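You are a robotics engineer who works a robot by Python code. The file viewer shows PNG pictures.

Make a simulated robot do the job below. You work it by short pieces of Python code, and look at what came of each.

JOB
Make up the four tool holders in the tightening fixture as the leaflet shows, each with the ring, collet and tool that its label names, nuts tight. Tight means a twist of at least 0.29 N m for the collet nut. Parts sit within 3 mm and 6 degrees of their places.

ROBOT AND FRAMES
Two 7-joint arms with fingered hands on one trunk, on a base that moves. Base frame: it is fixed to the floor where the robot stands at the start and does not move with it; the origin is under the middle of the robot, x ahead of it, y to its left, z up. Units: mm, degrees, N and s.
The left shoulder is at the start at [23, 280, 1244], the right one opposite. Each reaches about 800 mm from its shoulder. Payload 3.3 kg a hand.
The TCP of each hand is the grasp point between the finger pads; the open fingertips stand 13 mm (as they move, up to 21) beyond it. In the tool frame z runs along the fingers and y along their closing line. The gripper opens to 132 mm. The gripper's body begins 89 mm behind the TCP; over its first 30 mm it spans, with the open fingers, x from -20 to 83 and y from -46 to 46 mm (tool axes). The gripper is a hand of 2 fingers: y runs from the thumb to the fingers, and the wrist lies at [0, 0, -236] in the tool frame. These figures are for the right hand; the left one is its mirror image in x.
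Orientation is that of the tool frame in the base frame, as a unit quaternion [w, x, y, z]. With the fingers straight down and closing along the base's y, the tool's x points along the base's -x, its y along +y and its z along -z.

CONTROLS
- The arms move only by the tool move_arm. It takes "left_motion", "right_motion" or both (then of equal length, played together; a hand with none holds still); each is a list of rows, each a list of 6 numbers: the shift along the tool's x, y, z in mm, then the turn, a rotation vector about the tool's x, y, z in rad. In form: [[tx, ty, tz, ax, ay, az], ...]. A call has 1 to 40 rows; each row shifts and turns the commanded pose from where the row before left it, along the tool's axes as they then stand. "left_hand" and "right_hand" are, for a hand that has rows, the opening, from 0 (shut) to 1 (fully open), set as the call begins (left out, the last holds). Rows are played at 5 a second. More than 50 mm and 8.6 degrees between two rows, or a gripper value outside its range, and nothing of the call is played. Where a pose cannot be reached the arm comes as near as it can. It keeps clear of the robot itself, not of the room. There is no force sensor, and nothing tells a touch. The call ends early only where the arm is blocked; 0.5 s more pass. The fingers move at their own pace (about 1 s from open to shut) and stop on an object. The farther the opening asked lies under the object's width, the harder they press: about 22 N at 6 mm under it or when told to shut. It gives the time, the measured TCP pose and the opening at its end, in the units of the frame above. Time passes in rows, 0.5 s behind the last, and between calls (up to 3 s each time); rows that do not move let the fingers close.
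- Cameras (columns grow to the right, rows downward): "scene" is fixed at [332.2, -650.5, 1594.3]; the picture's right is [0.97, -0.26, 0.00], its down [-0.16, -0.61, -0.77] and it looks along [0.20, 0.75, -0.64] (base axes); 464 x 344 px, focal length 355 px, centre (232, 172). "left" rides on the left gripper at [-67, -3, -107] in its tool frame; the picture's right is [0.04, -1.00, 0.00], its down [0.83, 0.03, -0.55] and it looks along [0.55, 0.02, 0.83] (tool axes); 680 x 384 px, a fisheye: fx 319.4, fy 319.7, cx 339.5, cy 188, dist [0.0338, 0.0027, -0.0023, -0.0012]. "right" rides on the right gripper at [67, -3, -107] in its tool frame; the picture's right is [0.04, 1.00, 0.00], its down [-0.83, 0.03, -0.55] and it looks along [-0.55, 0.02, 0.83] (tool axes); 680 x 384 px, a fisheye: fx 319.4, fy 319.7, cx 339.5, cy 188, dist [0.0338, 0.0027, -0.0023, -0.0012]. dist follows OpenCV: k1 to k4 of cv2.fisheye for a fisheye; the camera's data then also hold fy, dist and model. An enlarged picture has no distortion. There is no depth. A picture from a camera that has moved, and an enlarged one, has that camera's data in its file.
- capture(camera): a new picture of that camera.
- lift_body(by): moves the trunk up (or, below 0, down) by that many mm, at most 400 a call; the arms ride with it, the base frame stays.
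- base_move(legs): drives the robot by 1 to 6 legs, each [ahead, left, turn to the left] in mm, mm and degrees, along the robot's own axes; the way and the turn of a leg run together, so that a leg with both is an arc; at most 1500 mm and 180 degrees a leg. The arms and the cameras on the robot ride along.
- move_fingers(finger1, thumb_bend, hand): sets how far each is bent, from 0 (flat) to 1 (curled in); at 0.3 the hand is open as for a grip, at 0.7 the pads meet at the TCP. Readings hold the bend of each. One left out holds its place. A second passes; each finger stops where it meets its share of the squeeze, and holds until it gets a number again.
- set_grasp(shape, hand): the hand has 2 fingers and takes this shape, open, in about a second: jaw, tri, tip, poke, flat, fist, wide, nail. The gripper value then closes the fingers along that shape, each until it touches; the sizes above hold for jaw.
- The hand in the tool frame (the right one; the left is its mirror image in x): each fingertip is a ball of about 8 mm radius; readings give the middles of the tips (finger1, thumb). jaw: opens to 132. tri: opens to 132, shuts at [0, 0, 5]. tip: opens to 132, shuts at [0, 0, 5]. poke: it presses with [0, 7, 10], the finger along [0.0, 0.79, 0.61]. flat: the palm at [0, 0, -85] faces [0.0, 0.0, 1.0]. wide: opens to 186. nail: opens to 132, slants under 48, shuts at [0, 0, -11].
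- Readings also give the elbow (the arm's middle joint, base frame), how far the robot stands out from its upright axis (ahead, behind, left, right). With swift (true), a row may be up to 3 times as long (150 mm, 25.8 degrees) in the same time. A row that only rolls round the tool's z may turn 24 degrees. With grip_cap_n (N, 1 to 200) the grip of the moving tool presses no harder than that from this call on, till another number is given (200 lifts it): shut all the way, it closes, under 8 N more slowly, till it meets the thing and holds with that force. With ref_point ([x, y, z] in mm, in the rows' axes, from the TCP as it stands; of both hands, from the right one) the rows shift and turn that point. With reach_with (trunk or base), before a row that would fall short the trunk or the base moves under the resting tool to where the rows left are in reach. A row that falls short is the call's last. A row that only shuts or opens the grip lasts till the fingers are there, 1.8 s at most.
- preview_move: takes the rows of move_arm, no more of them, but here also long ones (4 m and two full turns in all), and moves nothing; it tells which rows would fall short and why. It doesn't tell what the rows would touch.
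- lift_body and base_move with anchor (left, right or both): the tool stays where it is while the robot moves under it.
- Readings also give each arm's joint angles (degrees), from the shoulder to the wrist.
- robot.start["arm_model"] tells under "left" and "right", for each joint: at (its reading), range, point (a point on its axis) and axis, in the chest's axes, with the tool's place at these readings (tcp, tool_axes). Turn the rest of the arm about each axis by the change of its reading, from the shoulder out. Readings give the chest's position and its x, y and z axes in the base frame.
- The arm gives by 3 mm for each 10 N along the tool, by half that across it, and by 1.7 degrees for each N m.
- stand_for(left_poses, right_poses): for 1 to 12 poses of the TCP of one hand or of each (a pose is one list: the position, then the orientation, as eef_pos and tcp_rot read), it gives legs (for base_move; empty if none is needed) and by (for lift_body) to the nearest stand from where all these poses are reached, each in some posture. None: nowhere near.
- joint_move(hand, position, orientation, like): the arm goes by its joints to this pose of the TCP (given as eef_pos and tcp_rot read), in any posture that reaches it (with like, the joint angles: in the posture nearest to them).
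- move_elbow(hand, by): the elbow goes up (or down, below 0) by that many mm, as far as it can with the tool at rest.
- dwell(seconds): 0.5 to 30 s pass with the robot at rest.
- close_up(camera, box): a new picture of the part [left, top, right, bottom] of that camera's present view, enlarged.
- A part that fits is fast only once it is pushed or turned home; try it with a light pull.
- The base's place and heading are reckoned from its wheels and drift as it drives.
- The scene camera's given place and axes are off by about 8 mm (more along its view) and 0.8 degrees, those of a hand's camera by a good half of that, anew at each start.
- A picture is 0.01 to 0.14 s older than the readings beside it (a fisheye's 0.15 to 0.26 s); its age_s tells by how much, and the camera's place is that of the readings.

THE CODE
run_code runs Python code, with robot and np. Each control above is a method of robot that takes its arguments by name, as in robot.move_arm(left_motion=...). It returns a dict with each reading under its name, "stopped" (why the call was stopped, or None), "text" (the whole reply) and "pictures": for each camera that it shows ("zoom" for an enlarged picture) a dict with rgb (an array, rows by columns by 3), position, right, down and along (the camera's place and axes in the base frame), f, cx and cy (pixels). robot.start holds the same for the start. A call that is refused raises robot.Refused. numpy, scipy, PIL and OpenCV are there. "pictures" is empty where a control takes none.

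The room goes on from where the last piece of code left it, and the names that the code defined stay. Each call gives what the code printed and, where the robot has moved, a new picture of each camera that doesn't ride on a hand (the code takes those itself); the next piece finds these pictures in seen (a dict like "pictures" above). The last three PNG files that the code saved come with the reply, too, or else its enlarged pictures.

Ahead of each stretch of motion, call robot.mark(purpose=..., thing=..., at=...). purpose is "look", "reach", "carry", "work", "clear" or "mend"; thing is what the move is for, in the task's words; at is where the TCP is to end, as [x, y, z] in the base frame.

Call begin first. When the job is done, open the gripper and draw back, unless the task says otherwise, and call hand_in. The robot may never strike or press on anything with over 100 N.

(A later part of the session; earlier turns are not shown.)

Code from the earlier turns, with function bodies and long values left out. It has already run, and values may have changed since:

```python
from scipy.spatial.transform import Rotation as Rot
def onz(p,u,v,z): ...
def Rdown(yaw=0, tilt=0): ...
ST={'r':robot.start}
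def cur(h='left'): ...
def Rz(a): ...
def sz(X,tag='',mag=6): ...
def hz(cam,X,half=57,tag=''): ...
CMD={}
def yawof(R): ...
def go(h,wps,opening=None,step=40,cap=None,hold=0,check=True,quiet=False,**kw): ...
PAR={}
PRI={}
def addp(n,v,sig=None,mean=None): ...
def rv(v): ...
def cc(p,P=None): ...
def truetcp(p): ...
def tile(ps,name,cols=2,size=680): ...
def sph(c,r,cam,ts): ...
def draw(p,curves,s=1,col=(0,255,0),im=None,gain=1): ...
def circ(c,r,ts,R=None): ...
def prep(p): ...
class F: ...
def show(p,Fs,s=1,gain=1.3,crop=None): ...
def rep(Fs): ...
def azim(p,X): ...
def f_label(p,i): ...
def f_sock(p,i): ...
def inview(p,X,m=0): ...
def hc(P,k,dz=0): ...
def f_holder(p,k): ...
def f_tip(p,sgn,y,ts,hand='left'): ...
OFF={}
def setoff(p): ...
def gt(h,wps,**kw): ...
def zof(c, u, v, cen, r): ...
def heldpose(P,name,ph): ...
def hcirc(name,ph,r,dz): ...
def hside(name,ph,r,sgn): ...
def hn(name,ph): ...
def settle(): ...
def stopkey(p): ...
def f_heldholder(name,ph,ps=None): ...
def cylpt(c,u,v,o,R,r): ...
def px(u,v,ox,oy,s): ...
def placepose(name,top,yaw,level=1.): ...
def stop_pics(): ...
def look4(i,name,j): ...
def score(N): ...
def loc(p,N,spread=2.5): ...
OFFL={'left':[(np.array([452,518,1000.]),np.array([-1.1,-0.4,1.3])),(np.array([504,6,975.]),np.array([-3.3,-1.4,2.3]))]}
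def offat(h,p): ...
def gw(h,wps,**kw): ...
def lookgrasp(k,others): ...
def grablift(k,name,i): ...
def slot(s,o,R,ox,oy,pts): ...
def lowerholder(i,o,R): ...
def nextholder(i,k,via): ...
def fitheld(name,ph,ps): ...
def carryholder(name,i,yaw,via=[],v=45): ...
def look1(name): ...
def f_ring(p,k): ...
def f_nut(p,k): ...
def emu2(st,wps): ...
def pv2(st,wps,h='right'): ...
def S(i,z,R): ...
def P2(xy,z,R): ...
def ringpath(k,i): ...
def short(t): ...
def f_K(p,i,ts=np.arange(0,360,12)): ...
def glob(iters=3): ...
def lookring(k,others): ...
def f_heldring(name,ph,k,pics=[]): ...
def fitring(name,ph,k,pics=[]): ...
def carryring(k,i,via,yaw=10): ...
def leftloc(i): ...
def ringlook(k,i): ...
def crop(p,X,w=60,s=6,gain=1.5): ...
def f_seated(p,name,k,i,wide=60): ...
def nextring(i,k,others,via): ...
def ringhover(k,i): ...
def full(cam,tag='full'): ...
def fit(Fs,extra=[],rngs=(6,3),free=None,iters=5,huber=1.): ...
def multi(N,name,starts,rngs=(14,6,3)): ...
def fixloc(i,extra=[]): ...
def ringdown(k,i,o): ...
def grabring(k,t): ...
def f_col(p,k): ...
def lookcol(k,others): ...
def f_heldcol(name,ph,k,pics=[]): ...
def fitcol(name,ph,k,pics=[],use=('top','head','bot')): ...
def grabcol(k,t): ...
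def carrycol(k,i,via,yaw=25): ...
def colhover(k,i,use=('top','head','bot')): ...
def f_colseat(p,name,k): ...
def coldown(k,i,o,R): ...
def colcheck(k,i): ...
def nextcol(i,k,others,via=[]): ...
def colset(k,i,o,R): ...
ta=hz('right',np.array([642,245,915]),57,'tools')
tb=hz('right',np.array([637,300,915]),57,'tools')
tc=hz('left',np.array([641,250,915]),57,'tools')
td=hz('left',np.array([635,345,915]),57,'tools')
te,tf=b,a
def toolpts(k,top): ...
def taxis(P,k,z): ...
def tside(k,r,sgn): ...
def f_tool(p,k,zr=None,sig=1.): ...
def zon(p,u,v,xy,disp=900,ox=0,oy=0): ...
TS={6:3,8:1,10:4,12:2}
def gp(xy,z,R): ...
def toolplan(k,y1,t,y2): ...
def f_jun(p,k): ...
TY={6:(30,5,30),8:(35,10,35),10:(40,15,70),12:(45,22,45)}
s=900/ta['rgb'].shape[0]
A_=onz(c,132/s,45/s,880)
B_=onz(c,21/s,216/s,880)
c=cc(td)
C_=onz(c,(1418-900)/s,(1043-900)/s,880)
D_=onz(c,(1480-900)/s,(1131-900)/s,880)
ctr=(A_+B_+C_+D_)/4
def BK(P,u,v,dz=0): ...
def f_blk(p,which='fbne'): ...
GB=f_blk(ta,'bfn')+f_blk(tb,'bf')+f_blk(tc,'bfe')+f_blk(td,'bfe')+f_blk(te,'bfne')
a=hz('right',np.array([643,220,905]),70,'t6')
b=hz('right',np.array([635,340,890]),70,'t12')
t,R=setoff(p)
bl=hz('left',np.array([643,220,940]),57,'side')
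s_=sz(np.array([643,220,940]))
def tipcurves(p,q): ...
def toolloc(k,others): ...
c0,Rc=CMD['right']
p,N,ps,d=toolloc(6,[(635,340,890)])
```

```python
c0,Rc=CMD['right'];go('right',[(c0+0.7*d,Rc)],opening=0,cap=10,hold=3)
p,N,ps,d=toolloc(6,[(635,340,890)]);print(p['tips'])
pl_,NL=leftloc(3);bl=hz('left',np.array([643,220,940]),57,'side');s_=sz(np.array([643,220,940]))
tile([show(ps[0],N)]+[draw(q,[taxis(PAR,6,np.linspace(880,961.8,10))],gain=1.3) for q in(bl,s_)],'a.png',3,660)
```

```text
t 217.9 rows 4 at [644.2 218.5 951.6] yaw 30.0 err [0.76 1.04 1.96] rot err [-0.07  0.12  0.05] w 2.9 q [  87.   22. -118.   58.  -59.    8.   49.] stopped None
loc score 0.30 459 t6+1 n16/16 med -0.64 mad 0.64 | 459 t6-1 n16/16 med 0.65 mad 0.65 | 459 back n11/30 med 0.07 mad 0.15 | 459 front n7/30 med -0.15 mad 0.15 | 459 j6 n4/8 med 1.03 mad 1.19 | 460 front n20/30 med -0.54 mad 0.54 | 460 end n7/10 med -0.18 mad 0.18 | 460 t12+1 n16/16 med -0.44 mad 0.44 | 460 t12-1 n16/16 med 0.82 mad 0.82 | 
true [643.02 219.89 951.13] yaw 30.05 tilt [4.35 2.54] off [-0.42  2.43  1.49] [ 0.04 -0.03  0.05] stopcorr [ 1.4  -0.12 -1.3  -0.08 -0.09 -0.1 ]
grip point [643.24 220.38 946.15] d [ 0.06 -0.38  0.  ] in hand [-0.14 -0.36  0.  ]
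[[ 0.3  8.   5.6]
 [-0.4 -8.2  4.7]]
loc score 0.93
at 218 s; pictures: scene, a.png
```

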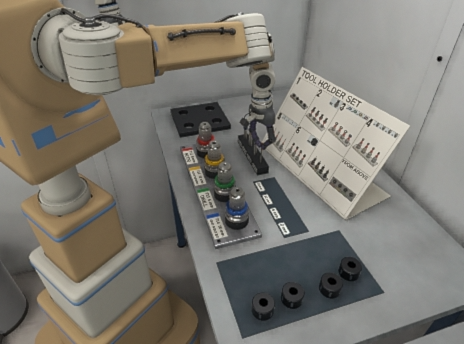

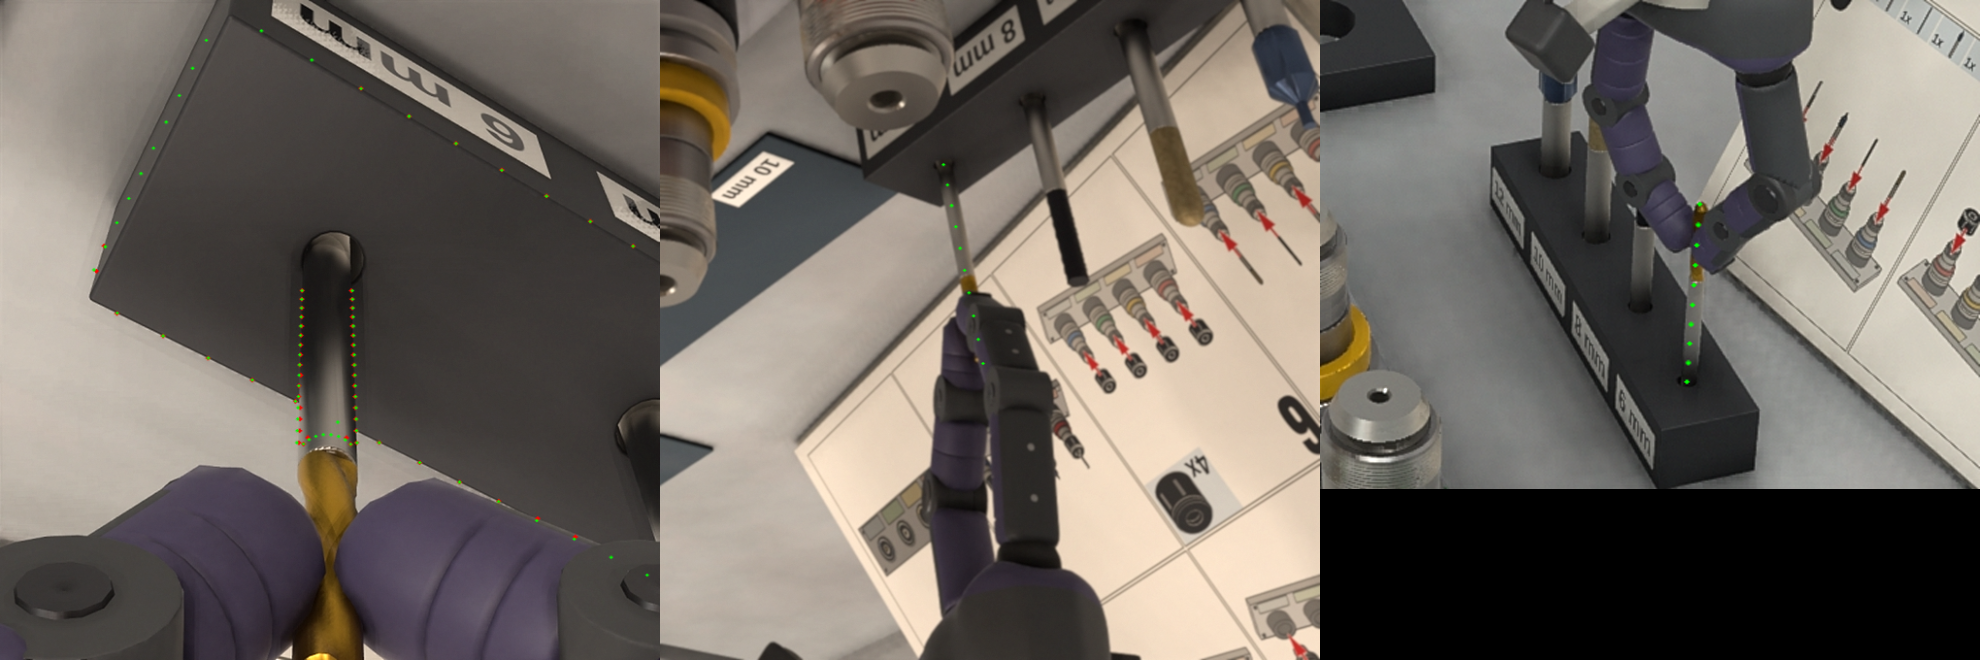

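```python
def toolcarry(k,L,via=None,yaw2=None):
    c0,Rc=CMD['right'];t0=c0+OFF['right'][0];y1,t,y2=TY[k];y2=yaw2 or y2;R2=Rdown(y2,t);xy=PAR['T%d'%k][:2];q=PAR['Q%d'%TS[k]][:2]
    robot.mark(purpose='carry',thing={6:'6 mm drill',8:'8 mm burr',10:'10 mm grit router',12:'12 mm countersink'}[k],at=[float(v) for v in gp(q,930+L,R2)[0]])
    Rm=Rdown(y1*.6+y2*.4,t);v=xy*.55+q*.45 if via is None else np.array(via,float)
    w=[(c0+[0,0,36],Rc,12),(c0+[0,0,75],Rc,32)]
    for x in[gp(v,1000+L,Rm),gp(q,999+L,R2),gp(q,988+L,R2)+(11,)]:w.append((x[0]-offat('right',x[0]),)+x[1:])
    go('right',w,hold=4);OFF['right']=(offat('right',CMD['right'][0]),np.eye(3))
toolcarry(6,946-855)
p,N,ps=fixloc(3);a=hz('right',PAR['Q3']+[0,0,35],70,'held')
pl_,NL=leftloc(3);b=hz('left',PAR['Q3']+[0,0,30],57,'side');s=sz(PAR['Q3']+[0,0,40])
tile([a,b,s],'a.png',3,660)
```

```text
t 222.2 rows 18 at [ 499.5  114.3 1085.2] yaw 30.0 err [-1.12 -0.78  3.81] rot err [-0.07  0.12  0.05] w 2.9 q [ 113.   46. -116.  130.  -72.    1.   89.] stopped None
loc score 0.76 467 lab1 n32/32 med 0.07 mad 0.09 | 468 lab2 n30/32 med -0.00 mad 0.09 | 469 lab3 n17/32 med -0.04 mad 0.09 | 
true [ 498.96  114.22 1084.38] yaw 30.02 tilt [4.15 2.65] off [-1.66 -0.86  2.99] [0.16 0.17 0.04] stopcorr [ 0.78 -0.19  0.58  0.03 -0.01 -0.06]
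loc score 0.93
at 222 s; pictures: scene, a.png
```

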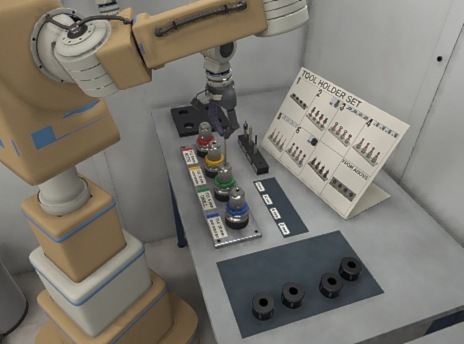

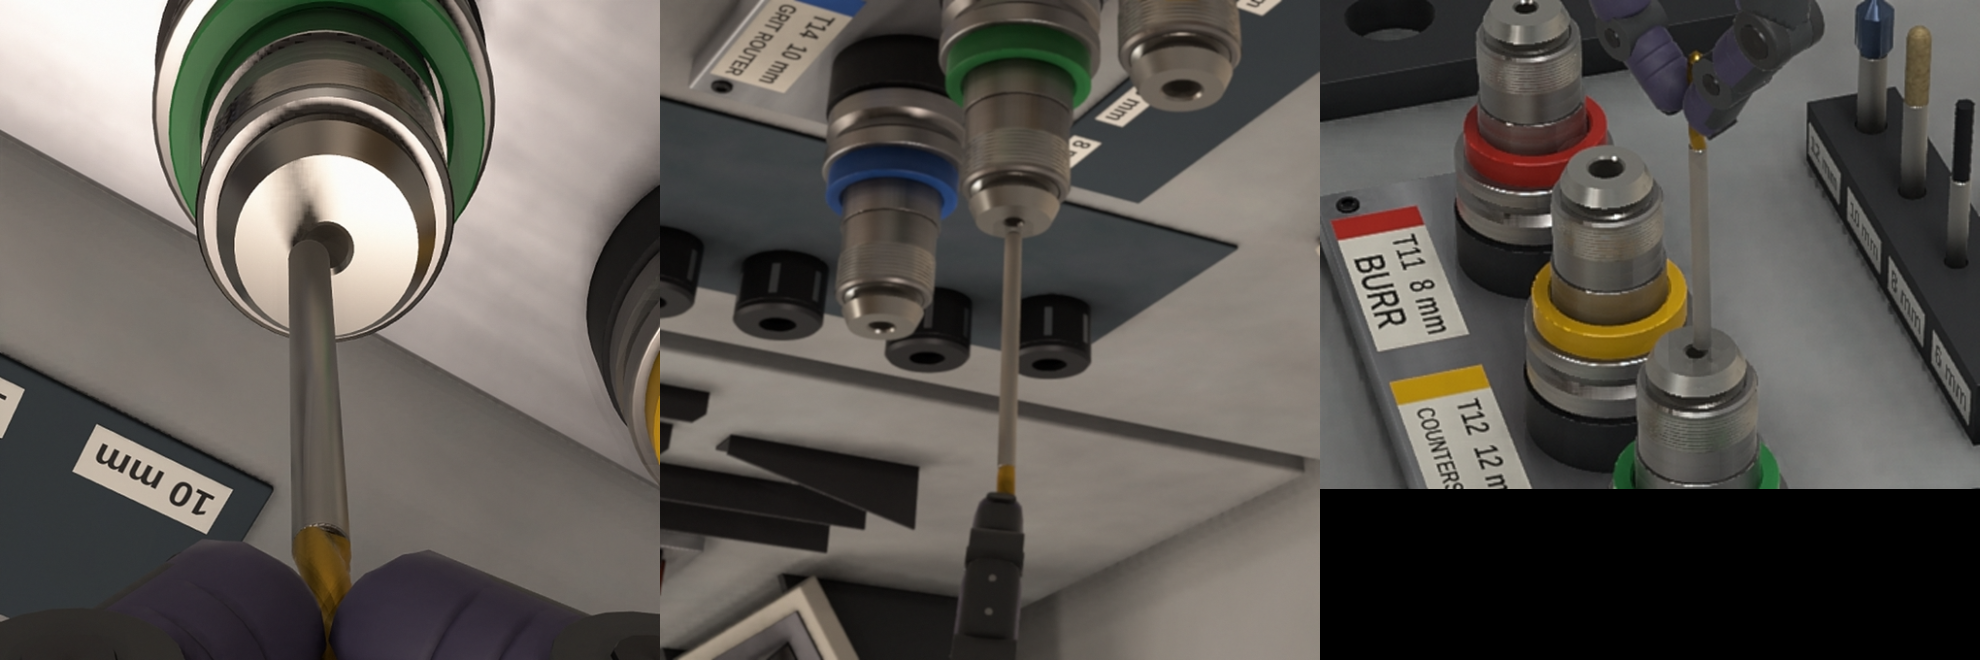

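```python
def uaxis(P,h):
    g=P['U'];h=np.atleast_1d(np.array(h,float));return np.c_[g[0]+g[2]*h,g[1]+g[3]*h,g[4]+h]
def f_rel(q,k,dv,hr,bot=True):
    n='Q%d'%TS[k];az=azim(q,PAR[n]);r=k/2;sig=1.5 if q['cam']=='scene' else 1.
    def side(sgn):
        def fn(P,c,ts):
            X=uaxis(P,ts)+P[dv];d=c['position']-X.mean(0);a=np.arctan2(d[1],d[0])+sgn*np.arccos(r/np.hypot(d[0],d[1]))
            return X+[r*np.cos(a),r*np.sin(a),0]
        return fn
    C=[F(q,[dv],lambda P,c,ts:circ(P[n]+P[dv],13.46,ts),az+np.arange(-140,141,10),'top',ming=1.2,sig=sig),F(q,[dv],lambda P,c,ts:circ(P[n]+P[dv]-[0,0,6.2],16.42,ts),az+np.linspace(-55,55,12),'head',ming=1.5,sig=sig)]
    U=[F(q,['U',dv],side(s),np.linspace(*hr,24),'s%+d'%s,ming=1.2,sig=sig) for s in(1,-1)]
    B=[F(q,['U',dv],lambda P,c,ts:circ(uaxis(P,0)[0]+P[dv],r,ts),az+np.linspace(-55,55,8),'bot',ming=1.,sig=sig)] if bot else []
    return C,U,B
def toolfit(k,views,g0,hr,bot=True,starts=True):
    addp('U',g0,[4,4,.05,.05,4 if bot else .01]);Cs,Us,Bs=[],[],[]
    for j,q in enumerate(views):
        dv='dv%d'%j;addp(dv,[0,0,0],[.5,.5,.3]);C,U,B=f_rel(q,k,dv,hr,bot);fit(C,rngs=(5,3),free=lambda n:n==dv);Cs+=C;Us+=U;Bs+=B
    g0=np.array(g0,float);L=90.
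    st=[g0+[dx,dy,-dx/L,-dy/L,0] for dx in(-3,0,3) for dy in(-3,0,3)] if starts else[g0]
    sc=multi(Us,'U',st,rngs=(8,4))
    if bot:
        g=PAR['U'].copy();multi(Us+Bs,'U',[g+dz*np.array([g[2],g[3],0,0,1]) for dz in(-4,-2,0,2,4)],rngs=(5,3))
    G=Cs+Us+Bs;S_=fit(G,rngs=(3,3),free=lambda n:n=='U' or n.startswith('dv'));rep(G);g=PAR['U'];Q=PAR['Q%d'%TS[k]]
    print('score %.2f'%sc,'bottom - collet',np.r_[g[:2],g[4]]-Q,'lean deg',np.degrees(g[2:4]),'sig',S_['U'][[0,1,4]],[PAR['dv%d'%j] for j in range(len(views))])
    return G
t,R=truetcp(p);g=t+5*R[:,2];print('grip',g)
G=toolfit(6,[a,b,s],[g[0],g[1],0,0,g[2]-91],(3,68))
tile([show(q,G) for q in(a,b,s)],'a.png',3,660)
```

```text
grip [ 499.32  114.46 1079.4 ]
470 top n29/29 med 0.07 mad 0.07 | 470 head n9/12 med -0.06 mad 0.06 | 474 top n25/29 med 0.06 mad 0.20 | 474 head n12/12 med -0.04 mad 0.11 | 475 top n29/29 med 0.07 mad 0.36 | 475 head n12/12 med 0.07 mad 0.16 | 470 s+1 n24/24 med -0.23 mad 0.23 | 470 s-1 n24/24 med 0.17 mad 0.20 | 474 s+1 n24/24 med 0.50 mad 0.50 | 474 s-1 n24/24 med -0.32 mad 0.39 | 475 s+1 n24/24 med -0.13 mad 0.18 | 475 s-1 n18/24 med 0.56 mad 0.59 | 470 bot n8/8 med -0.04 mad 0.07 | 474 bot n7/8 med -0.01 mad 0.25 | 475 bot n8/8 med -0.33 mad 0.48 | 
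score 0.64 bottom - collet [ 1.63 -1.97  3.54] lean deg [-0.4   1.11] sig [0.07 0.06 0.15] [array([ 0.12,  0.  , -0.05]), array([-0.31,  0.06, -0.14]), array([ 0.  , -0.03, -0.01])]
at 222 s; pictures: a.png
```

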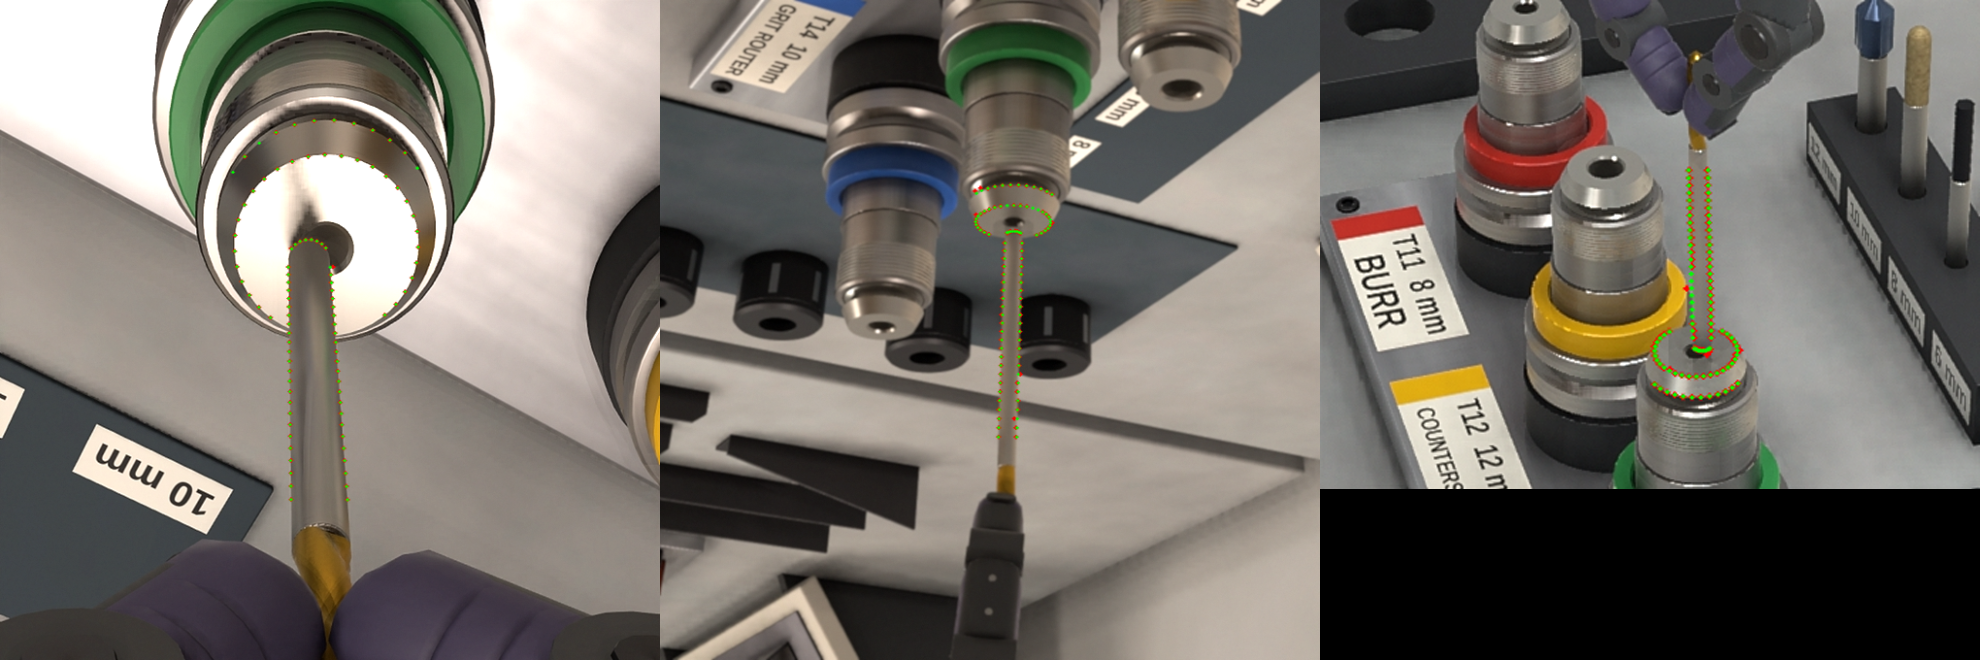

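```python
def toolalign(k,p,dz,gain=1.,rot=1.,hold=3):
    g=PAR['U'];B=np.r_[g[:2],g[4]];Q=PAR['Q%d'%TS[k]];t,R=truetcp(p);c0,Rc=CMD['right']
    W=rv([g[3]*rot,-g[2]*rot,0]) if False else Rot.from_rotvec([g[3]*rot,-g[2]*rot,0]).as_matrix()
    d=np.r_[(Q[:2]-B[:2])*gain,dz];tn=B+d+W@(t-B)
    go('right',[(c0+tn-t,W@Rc)],hold=hold);return np.r_[B[:2]+d[:2],g[2:4]*(1-rot),B[2]+dz]
def toollook(k,g0,hr,bot=True,starts=False,name='a.png'):
    i=TS[k];p,N,ps=fixloc(i);Q=PAR['Q%d'%i];a=hz('right',Q+[0,0,35 if bot else 15],70,'held')
    pl_,NL=leftloc(i);b=hz('left',Q+[0,0,30],57,'side');s=sz(Q+[0,0,40]);print()
    t,R=truetcp(p);g=t+5*R[:,2];print('grip',g)
    if np.isscalar(g0):g0=[g[0],g[1],0,0,g[2]-g0];starts=True
    G=toolfit(k,[a,b,s],g0,hr,bot,starts);U=PAR['U'];print('grip length %.1f'%(g[2]-U[4]),'axis-grip in hand',Rz(-yawof(R))@(uaxis(PAR,g[2]-U[4])[0]-g))
    tile([show(q,G,gain=1.1) for q in(a,b,s)],name,3,660);return p,(a,b,s)
g1=toolalign(6,p,-1.2,gain=.9)
p,V=toollook(6,g1,(3,68))
```

```text
t 223.1 rows 4 at [ 500.4  114.8 1080.8] yaw 30.0 err [ 0.54 -0.12  0.61] rot err [ 0.07 -0.07  0.1 ] w 2.9 q [ 113.   47. -116.  130.  -72.    0.   88.] stopped None
loc score 0.76 477 lab1 n32/32 med 0.06 mad 0.11 | 478 lab2 n30/32 med 0.05 mad 0.08 | 479 lab3 n16/32 med -0.03 mad 0.07 | 
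true [ 499.14  115.24 1082.25] yaw 29.92 tilt [3.89 3.72] off [-0.72  0.32  2.06] [0.12 0.04 0.04] stopcorr [ 0.92 -0.31 -0.62  0.05 -0.01 -0.07]
loc score 0.93 
grip [ 499.48  115.56 1077.27]
480 top n29/29 med 0.11 mad 0.11 | 480 head n9/12 med -0.10 mad 0.10 | 484 top n26/29 med 0.02 mad 0.13 | 484 head n12/12 med -0.03 mad 0.12 | 485 top n27/29 med 0.04 mad 0.11 | 485 head n12/12 med 0.10 mad 0.21 | 480 s+1 n24/24 med -0.20 mad 0.20 | 480 s-1 n24/24 med 0.19 mad 0.19 | 484 s+1 n24/24 med 0.43 mad 0.43 | 484 s-1 n24/24 med -0.24 mad 0.46 | 485 s+1 n24/24 med -0.26 mad 0.26 | 485 s-1 n22/24 med 0.24 mad 0.53 | 480 bot n8/8 med -0.02 mad 0.02 | 484 bot n5/8 med -0.02 mad 0.14 | 485 bot n6/8 med -0.31 mad 0.54 | 
score 0.67 bottom - collet [1.33 0.87 1.25] lean deg [-0.12  0.1 ] sig [0.08 0.06 0.2 ] [array([ 0.09, -0.08,  0.01]), array([-0.24,  0.11, -0.14]), array([-0.29,  0.03, -0.02])]
grip length 95.8 axis-grip in hand [1.8  0.68 0.  ]
at 223 s; pictures: scene, a.png
```

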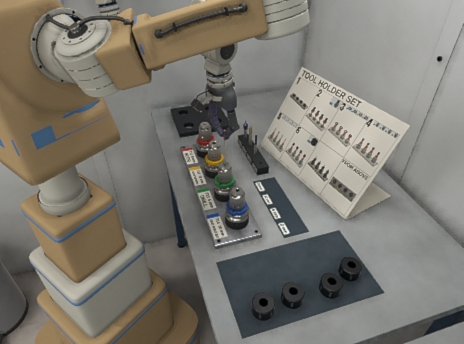

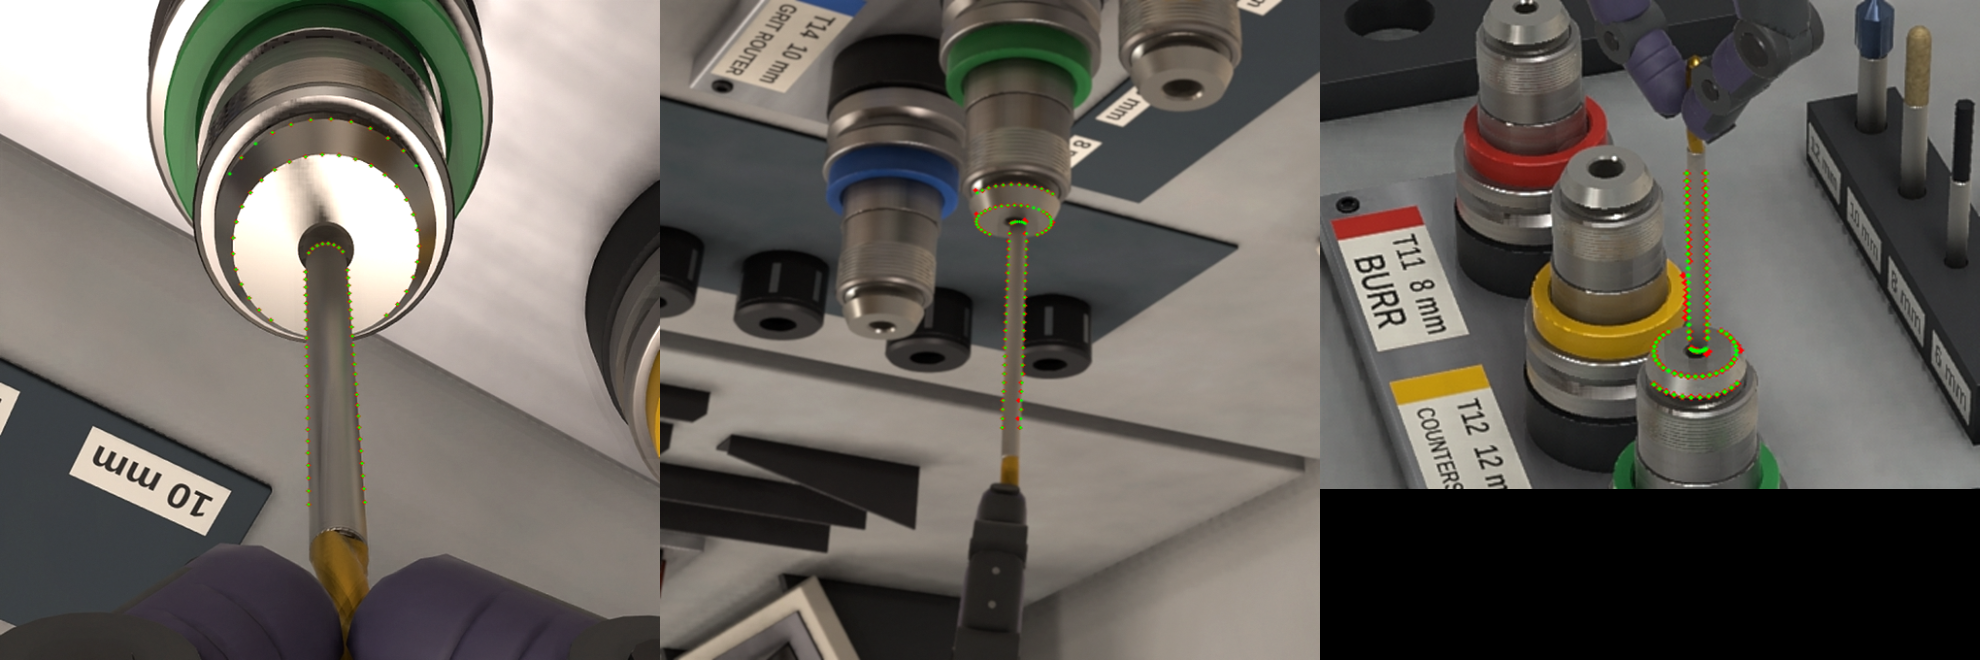

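```python
g1=toolalign(6,p,-0.6,gain=.9,rot=0,hold=2)
p,V=toollook(6,g1,(3,68))
```

```text
t 223.8 rows 3 at [ 499.   113.9 1081.5] yaw 30.0 err [ 0.34 -0.23  1.91] rot err [ 0.07 -0.07  0.1 ] w 2.9 q [ 113.   47. -116.  130.  -72.    0.   89.] stopped None
loc score 0.74 487 lab1 n32/32 med 0.06 mad 0.12 | 488 lab2 n30/32 med 0.05 mad 0.10 | 489 lab3 n17/32 med -0.08 mad 0.09 | 
true [ 498.3   115.   1081.41] yaw 29.91 tilt [3.93 3.79] off [-0.36  0.87  1.82] [ 0.19 -0.    0.03] stopcorr [ 1.39 -0.81 -1.07  0.03 -0.02 -0.17]
loc score 0.92 
grip [ 498.64  115.33 1076.43]
490 top n29/29 med 0.13 mad 0.14 | 490 head n9/12 med 0.06 mad 0.08 | 494 top n26/29 med 0.05 mad 0.16 | 494 head n12/12 med 0.00 mad 0.05 | 495 top n27/29 med -0.30 mad 0.91 | 495 head n12/12 med -0.47 mad 0.58 | 490 s+1 n23/24 med -0.12 mad 0.12 | 490 s-1 n24/24 med 0.18 mad 0.21 | 494 s+1 n24/24 med 0.50 mad 0.56 | 494 s-1 n24/24 med -0.22 mad 0.42 | 495 s+1 n24/24 med -0.55 mad 0.58 | 495 s-1 n23/24 med -0.28 mad 0.28 | 490 bot n7/8 med -0.70 mad 0.70 | 494 bot n8/8 med 0.23 mad 0.52 | 495 bot n8/8 med 2.02 mad 2.02 | 
score 0.49 bottom - collet [ 0.83  0.96 -0.21] lean deg [-0.25 -0.06] sig [0.08 0.06 0.15] [array([-0.04, -0.11,  0.05]), array([-0.29,  0.05, -0.14]), array([-0.92,  0.01, -0.1 ])]
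grip length 96.4 axis-grip in hand [1.94 0.68 0.  ]
at 224 s; pictures: scene, a.png
```

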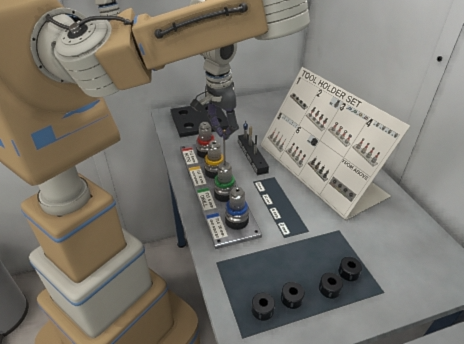

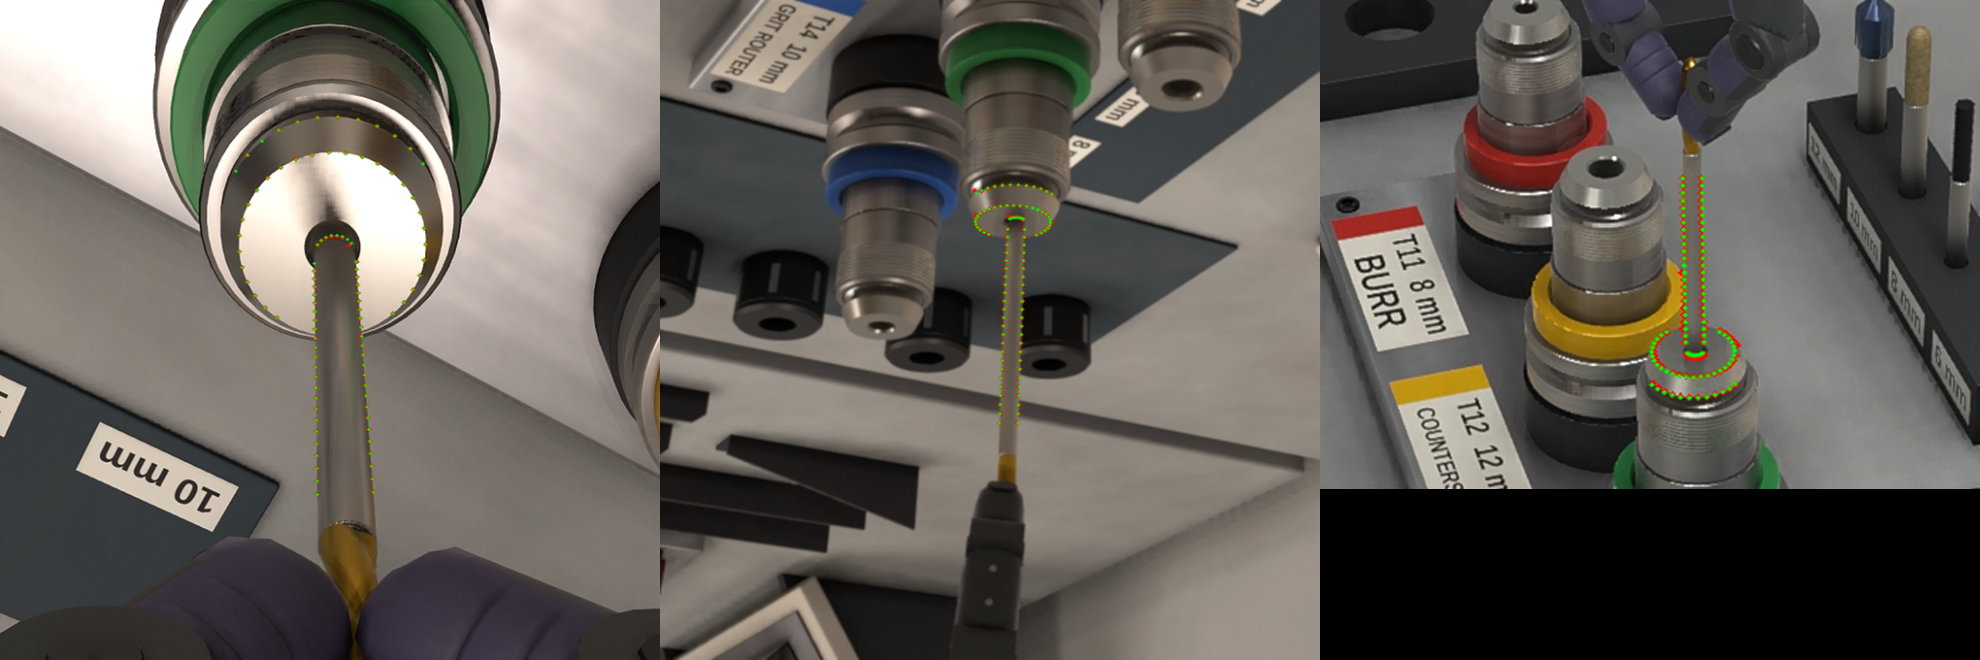

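```python
p,V=toollook(6,PAR['U'].copy(),(3,68));print([q.get('age_s') for q in V])
```

```text
loc score 0.74 497 lab1 n32/32 med 0.06 mad 0.11 | 498 lab2 n30/32 med 0.05 mad 0.10 | 499 lab3 n17/32 med -0.08 mad 0.11 | 
true [ 498.3   115.   1081.41] yaw 29.91 tilt [3.93 3.79] off [-0.37  0.87  1.82] [ 0.19 -0.    0.03] stopcorr [ 1.39 -0.81 -1.07  0.03 -0.02 -0.17]
loc score 0.92 
grip [ 498.64  115.33 1076.43]
500 top n29/29 med 0.14 mad 0.15 | 500 head n9/12 med -0.10 mad 0.10 | 504 top n26/29 med 0.17 mad 0.37 | 504 head n12/12 med -0.03 mad 0.20 | 505 top n27/29 med 0.05 mad 0.62 | 505 head n12/12 med -0.28 mad 0.44 | 500 s+1 n24/24 med -0.33 mad 0.33 | 500 s-1 n24/24 med 0.23 mad 0.23 | 504 s+1 n24/24 med 0.18 mad 0.28 | 504 s-1 n24/24 med -0.53 mad 0.59 | 505 s+1 n24/24 med -0.46 mad 0.47 | 505 s-1 n23/24 med -0.25 mad 0.25 | 500 bot n5/8 med 0.08 mad 0.08 | 504 bot n7/8 med -0.86 mad 1.37 | 505 bot n5/8 med 2.58 mad 2.58 | 
score 0.50 bottom - collet [0.43 0.63 3.21] lean deg [-0.05  0.14] sig [0.08 0.07 0.19] [array([-0.04, -0.1 , -0.03]), array([-0.06,  0.19, -0.1 ]), array([-0.72,  0.03, -0.07])]
grip length 93.0 axis-grip in hand [1.88 0.7  0.  ]
[0.212, 0.221, 0.024]
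at 224 s; pictures: a.png
```

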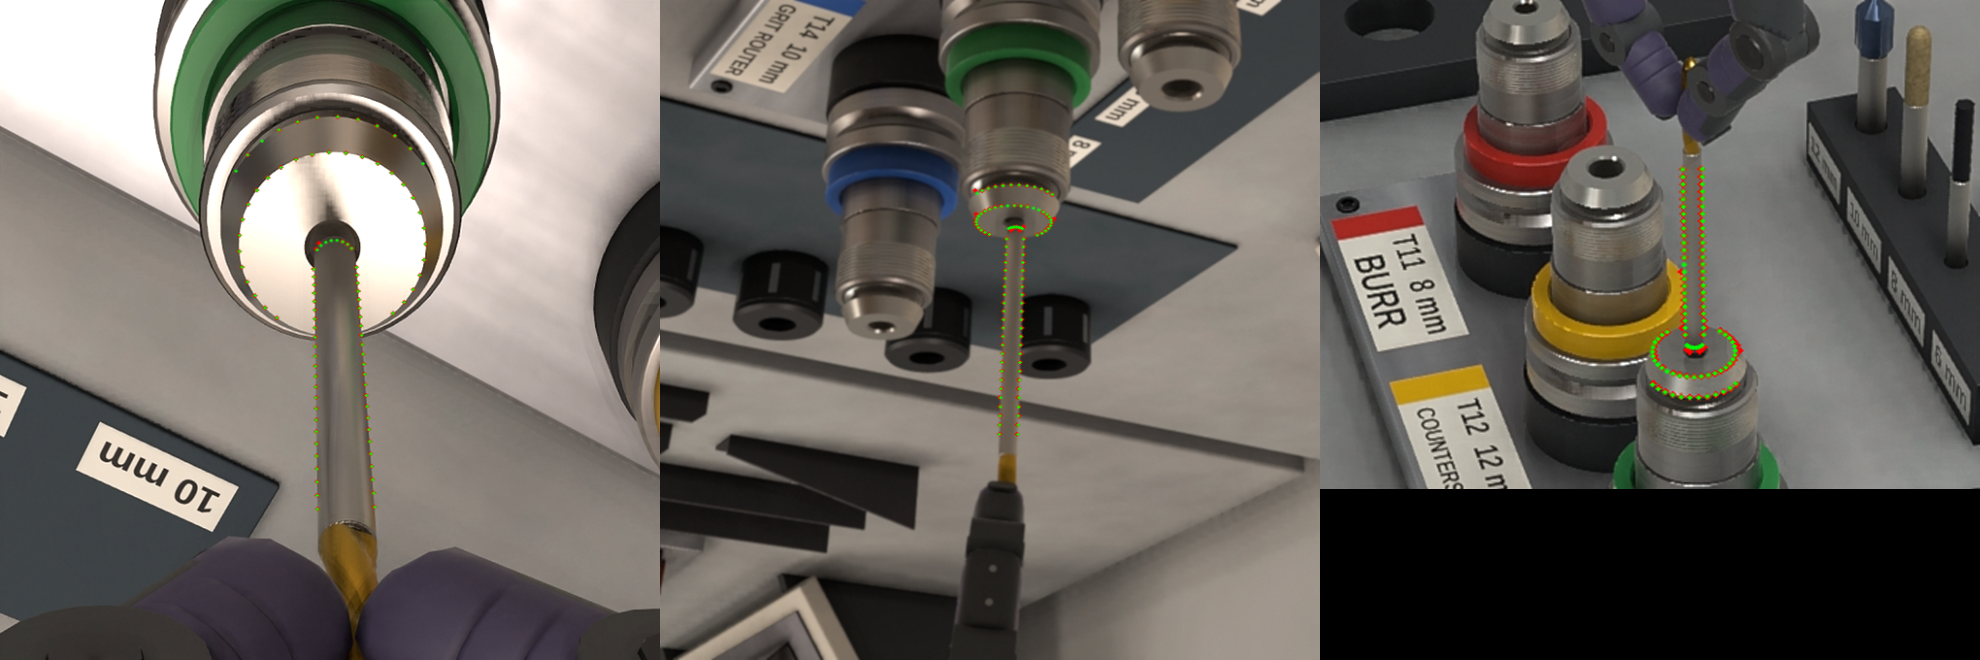

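```python
def scenex(k,g0):
    s=sz(PAR['Q%d'%TS[k]]+[0,0,40]);addp('U',g0,[4,.01,.05,.001,.01]);addp('dv0',[0,0,0],[.5,.5,.3]);C,U,B=f_rel(s,k,'dv0',(8,65),False)
    fit(C,rngs=(5,3),free=lambda n:n=='dv0');fit(U,rngs=(6,3),free=lambda n:n=='U');return PAR['U'][0]-PAR['Q%d'%TS[k]][0]
g0=np.r_[PAR['Q3'][:2],0,0,980.6]
print('scene x',scenex(6,g0))
for j in range(4):
    settle();p,N,ps=fixloc(3);print('   t',ST['r']['time_s'],'scene x %.2f'%scenex(6,g0),'read',cur('right')[0])
```

```text
scene x -0.5086776813214442
loc score 0.75 508 lab1 n32/32 med 0.03 mad 0.07 | 509 lab2 n31/32 med 0.05 mad 0.16 | 510 lab3 n17/32 med -0.03 mad 0.08 | 
true [ 497.63  114.83 1081.82] yaw 29.93 tilt [3.92 3.78] off [-1.03  0.7   2.23] [0.18 0.01 0.05] stopcorr [ 0.62 -1.06 -0.76  0.01 -0.01 -0.12]
   t 224.3 scene x -0.29 read [ 499.1  113.9 1081.5]
loc score 0.75 513 lab1 n32/32 med 0.05 mad 0.08 | 514 lab2 n31/32 med 0.02 mad 0.12 | 515 lab3 n17/32 med -0.01 mad 0.14 | 
true [ 497.67  114.85 1081.81] yaw 29.92 tilt [3.92 3.78] off [-0.99  0.72  2.23] [0.18 0.01 0.04] stopcorr [ 0.65 -1.04 -0.76  0.01 -0.01 -0.13]
   t 224.8 scene x -0.30 read [ 499.1  113.9 1081.5]
loc score 0.75 518 lab1 n32/32 med 0.05 mad 0.09 | 519 lab2 n30/32 med 0.04 mad 0.12 | 520 lab3 n17/32 med -0.06 mad 0.10 | 
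true [ 497.65  114.83 1081.82] yaw 29.92 tilt [3.92 3.78] off [-1.01  0.7   2.24] [0.18 0.01 0.04] stopcorr [ 0.64 -1.06 -0.75  0.01 -0.01 -0.13]
   t 225.3 scene x -0.28 read [ 499.1  113.9 1081.5]
loc score 0.75 523 lab1 n32/32 med 0.05 mad 0.09 | 524 lab2 n31/32 med 0.02 mad 0.12 | 525 lab3 n17/32 med -0.03 mad 0.08 | 
true [ 497.67  114.85 1081.8 ] yaw 29.92 tilt [3.92 3.78] off [-1.    0.72  2.21] [0.18 0.01 0.04] stopcorr [ 0.65 -1.04 -0.77  0.01 -0.01 -0.13]
   t 225.8 scene x -0.26 read [ 499.1  113.9 1081.5]
at 226 s; pictures: scene, 933_zoom.png, 934_zoom.png, 935_zoom.png
```

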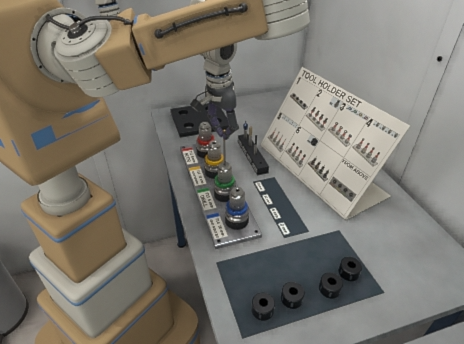

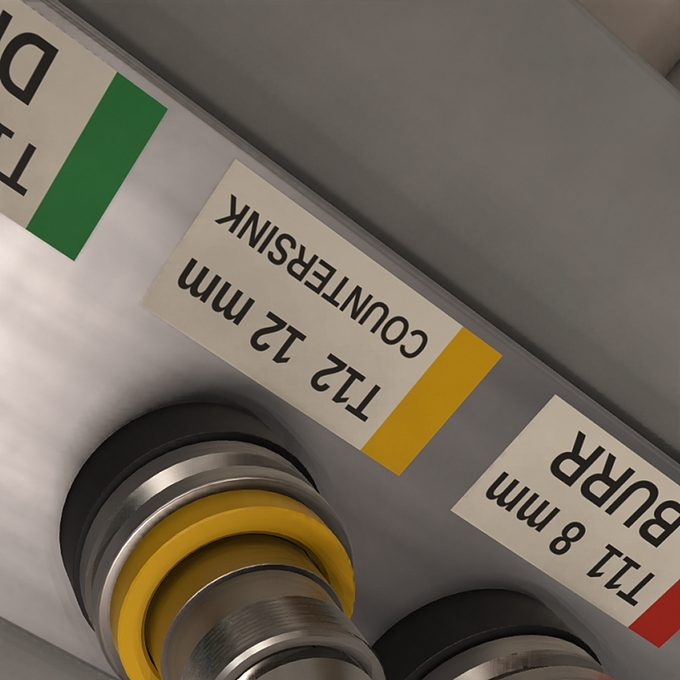

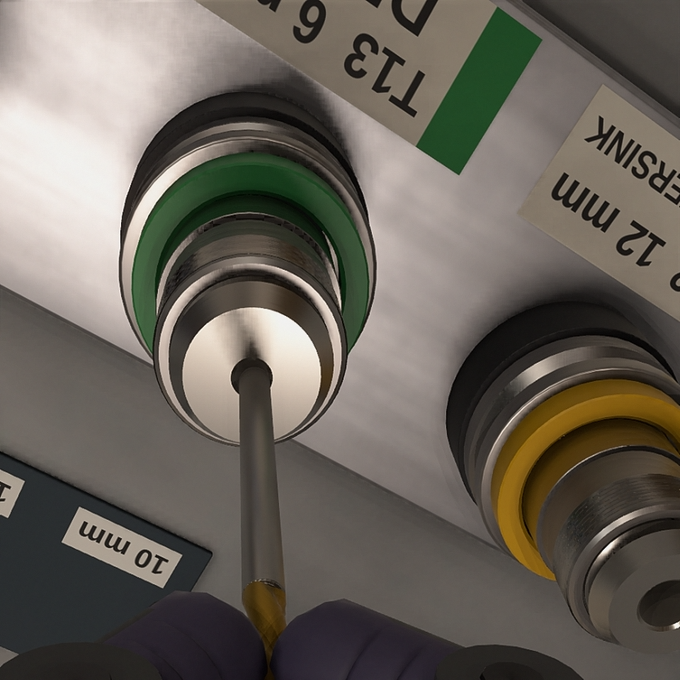

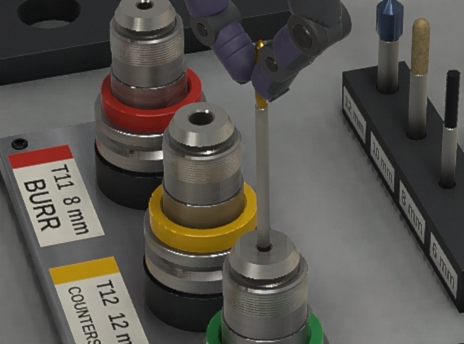

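```python
c0,Rc=CMD['right'];go('right',[(c0+[0.1,-0.35,-3],Rc,2),(c0+[0.1,-0.35,-11],Rc,4)],hold=1);settle()
p,V=toollook(6,np.r_[PAR['Q3'][:2],0,0,970],(14,68),bot=False)
```

```text
t 227.5 rows 7 at [ 498.4  114.9 1070.7] yaw 30.0 err [-0.36  1.12  2.11] rot err [ 0.07 -0.07  0.1 ] w 2.9 q [ 111.   47. -117.  130.  -71.   -2.   88.] stopped None
loc score 0.74 528 lab1 n32/32 med 0.07 mad 0.12 | 529 lab2 n30/32 med 0.06 mad 0.09 | 530 lab3 n17/32 med -0.11 mad 0.15 | 
true [ 496.98  114.38 1070.4 ] yaw 29.92 tilt [3.93 3.72] off [-1.78  0.6   1.81] [ 0.12 -0.    0.04] stopcorr [ 1.6   0.66  0.1   0.07 -0.01 -0.08]
loc score 0.92 
grip [ 497.32  114.71 1065.42]
531 top n29/29 med 0.07 mad 0.08 | 531 head n11/12 med -0.10 mad 0.10 | 535 top n25/29 med 0.04 mad 0.12 | 535 head n12/12 med -0.05 mad 0.07 | 536 top n27/29 med 0.04 mad 0.08 | 536 head n12/12 med 0.07 mad 0.15 | 531 s+1 n24/24 med -0.15 mad 0.17 | 531 s-1 n23/24 med 0.21 mad 0.22 | 535 s+1 n24/24 med 0.39 mad 0.39 | 535 s-1 n24/24 med -0.38 mad 0.42 | 536 s+1 n24/24 med -0.05 mad 0.18 | 536 s-1 n23/24 med 0.13 mad 0.20 | 
score 0.76 bottom - collet [ -0.27  -0.02 -10.22] lean deg [-0.26  0.16] sig [0.14 0.11 0.01] [array([-0.04, -0.02, -0.1 ]), array([-0.23,  0.1 , -0.13]), array([-0.23, -0.  , -0.02])]
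grip length 95.4 axis-grip in hand [2.12 0.57 0.  ]
at 228 s; pictures: scene, a.png
```

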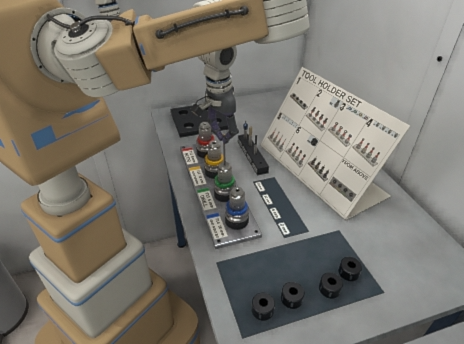

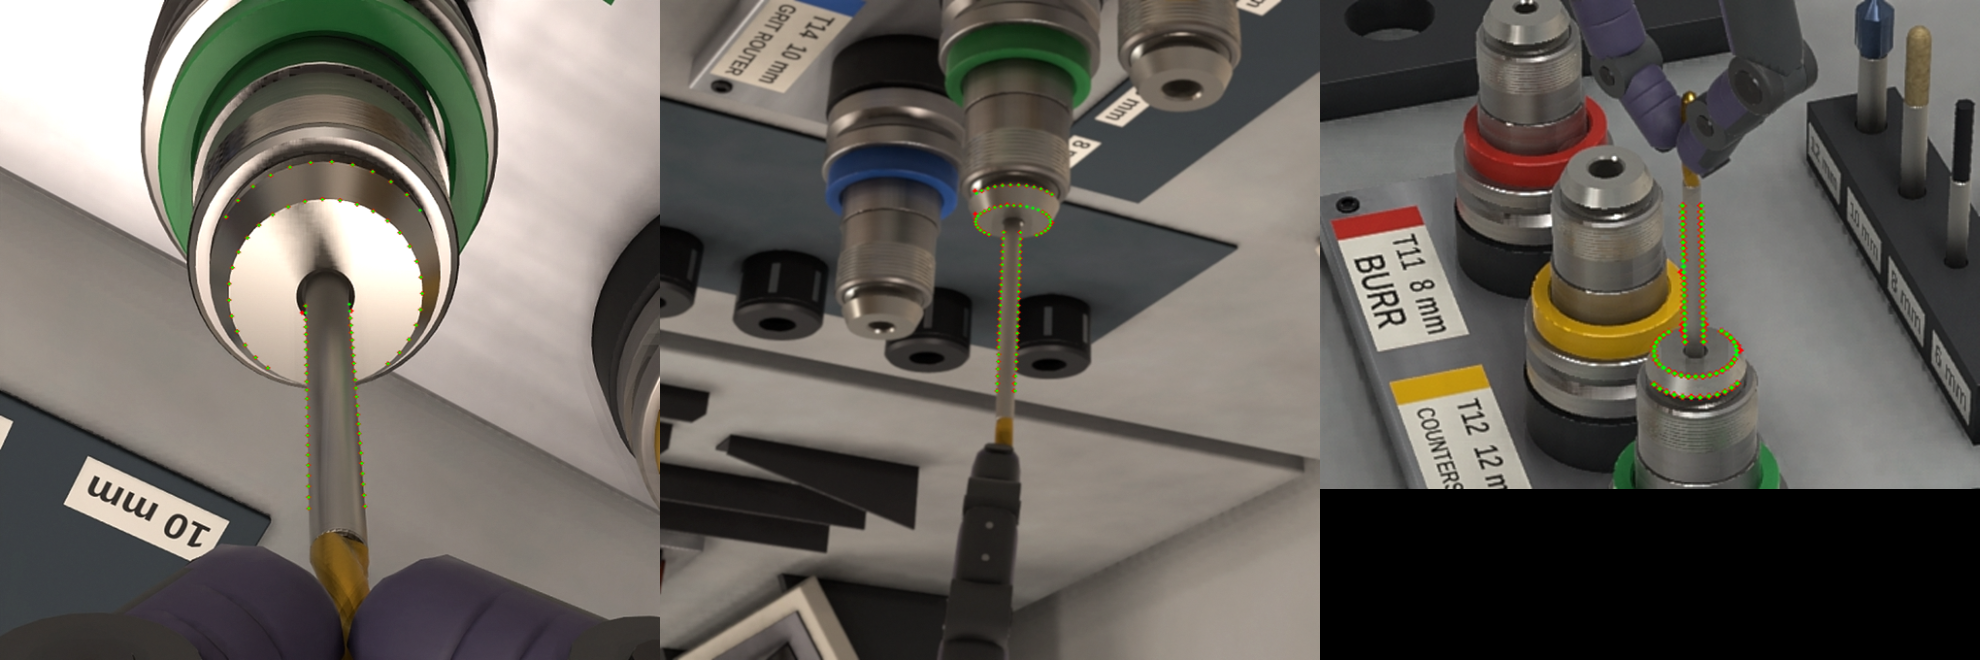

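```python
def junz(k,V,z0):
    addp('Uj',[z0],[5]);G=[]
    for j,q in enumerate(V):
        az=azim(q,PAR['Q%d'%TS[k]]);dv='dv%d'%j
        G.append(F(q,['Uj'],(lambda dv:lambda P,c,ts:circ(uaxis(P,P['Uj'][0]-P['U'][4])[0]+P[dv],k/2,ts))(dv),az+np.linspace(-45,45,8),'j',ming=2.5))
    out=[]
    for f in G:
        PAR['Uj'][0]=z0;fit([f],rngs=(10,4),free=lambda n:n=='Uj');out.append(round(PAR['Uj'][0],2))
    print('junction z per view',out,'expected',round(z0,2));return out
junz(6,V,1065.42-95.8+77.8)
c0,Rc=CMD['right'];go('right',[(c0+[0.7,-0.2,-34],Rc,8),(c0+[0.7,-0.2,-43],Rc,4)],hold=1);settle()
p,V=toollook(6,np.r_[PAR['Q3'][:2],0,0,927],(56,74),bot=False);t,R=truetcp(p);junz(6,V,t[2]-5-95.8+77.8)
```

```text
junction z per view [np.float64(1047.54), np.float64(1047.43), np.float64(1047.54)] expected 1047.42
t 229.9 rows 9 at [ 499.8  113.8 1028.1] yaw 30.0 err [0.34 0.22 2.51] rot err [ 0.07 -0.07  0.1 ] w 2.9 q [ 103.   46. -119.  126.  -67.   -9.   85.] stopped None
loc score 0.81 538 lab1 n32/32 med 0.04 mad 0.10 | 539 lab2 n32/32 med 0.09 mad 0.10 | 540 lab3 n19/32 med -0.11 mad 0.14 | 
true [ 497.94  114.24 1027.6 ] yaw 29.91 tilt [3.95 3.75] off [-1.52  0.66  2.01] [ 0.15 -0.02  0.03] stopcorr [ 2.   -0.94 -0.67  0.05 -0.01 -0.06]
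loc score 0.85 
grip [ 498.29  114.57 1022.62]
541 top n28/29 med 0.15 mad 0.17 | 541 head n12/12 med -0.08 mad 0.15 | 545 top n25/29 med 0.02 mad 0.12 | 545 head n12/12 med -0.04 mad 0.08 | 546 top n28/29 med 0.05 mad 0.13 | 546 head n12/12 med 0.09 mad 0.18 | 541 s+1 n24/24 med -0.21 mad 0.27 | 541 s-1 n24/24 med 0.26 mad 0.27 | 545 s+1 n24/24 med 0.39 mad 0.40 | 545 s-1 n24/24 med -0.38 mad 0.41 | 546 s+1 n24/24 med 0.10 mad 0.10 | 546 s-1 n24/24 med -0.47 mad 0.52 | 
score 0.75 bottom - collet [  0.35  -0.33 -53.22] lean deg [-0.06  0.38] sig [0.5  0.4  0.01] [array([-0.07, -0.1 ,  0.  ]), array([-0.22,  0.11, -0.13]), array([-0.24,  0.  , -0.01])]
grip length 95.6 axis-grip in hand [2.2  0.75 0.  ]
junction z per view [np.float64(1004.75), np.float64(1004.68), np.float64(1005.01)] expected 1004.6
at 230 s; pictures: scene, a.png
```

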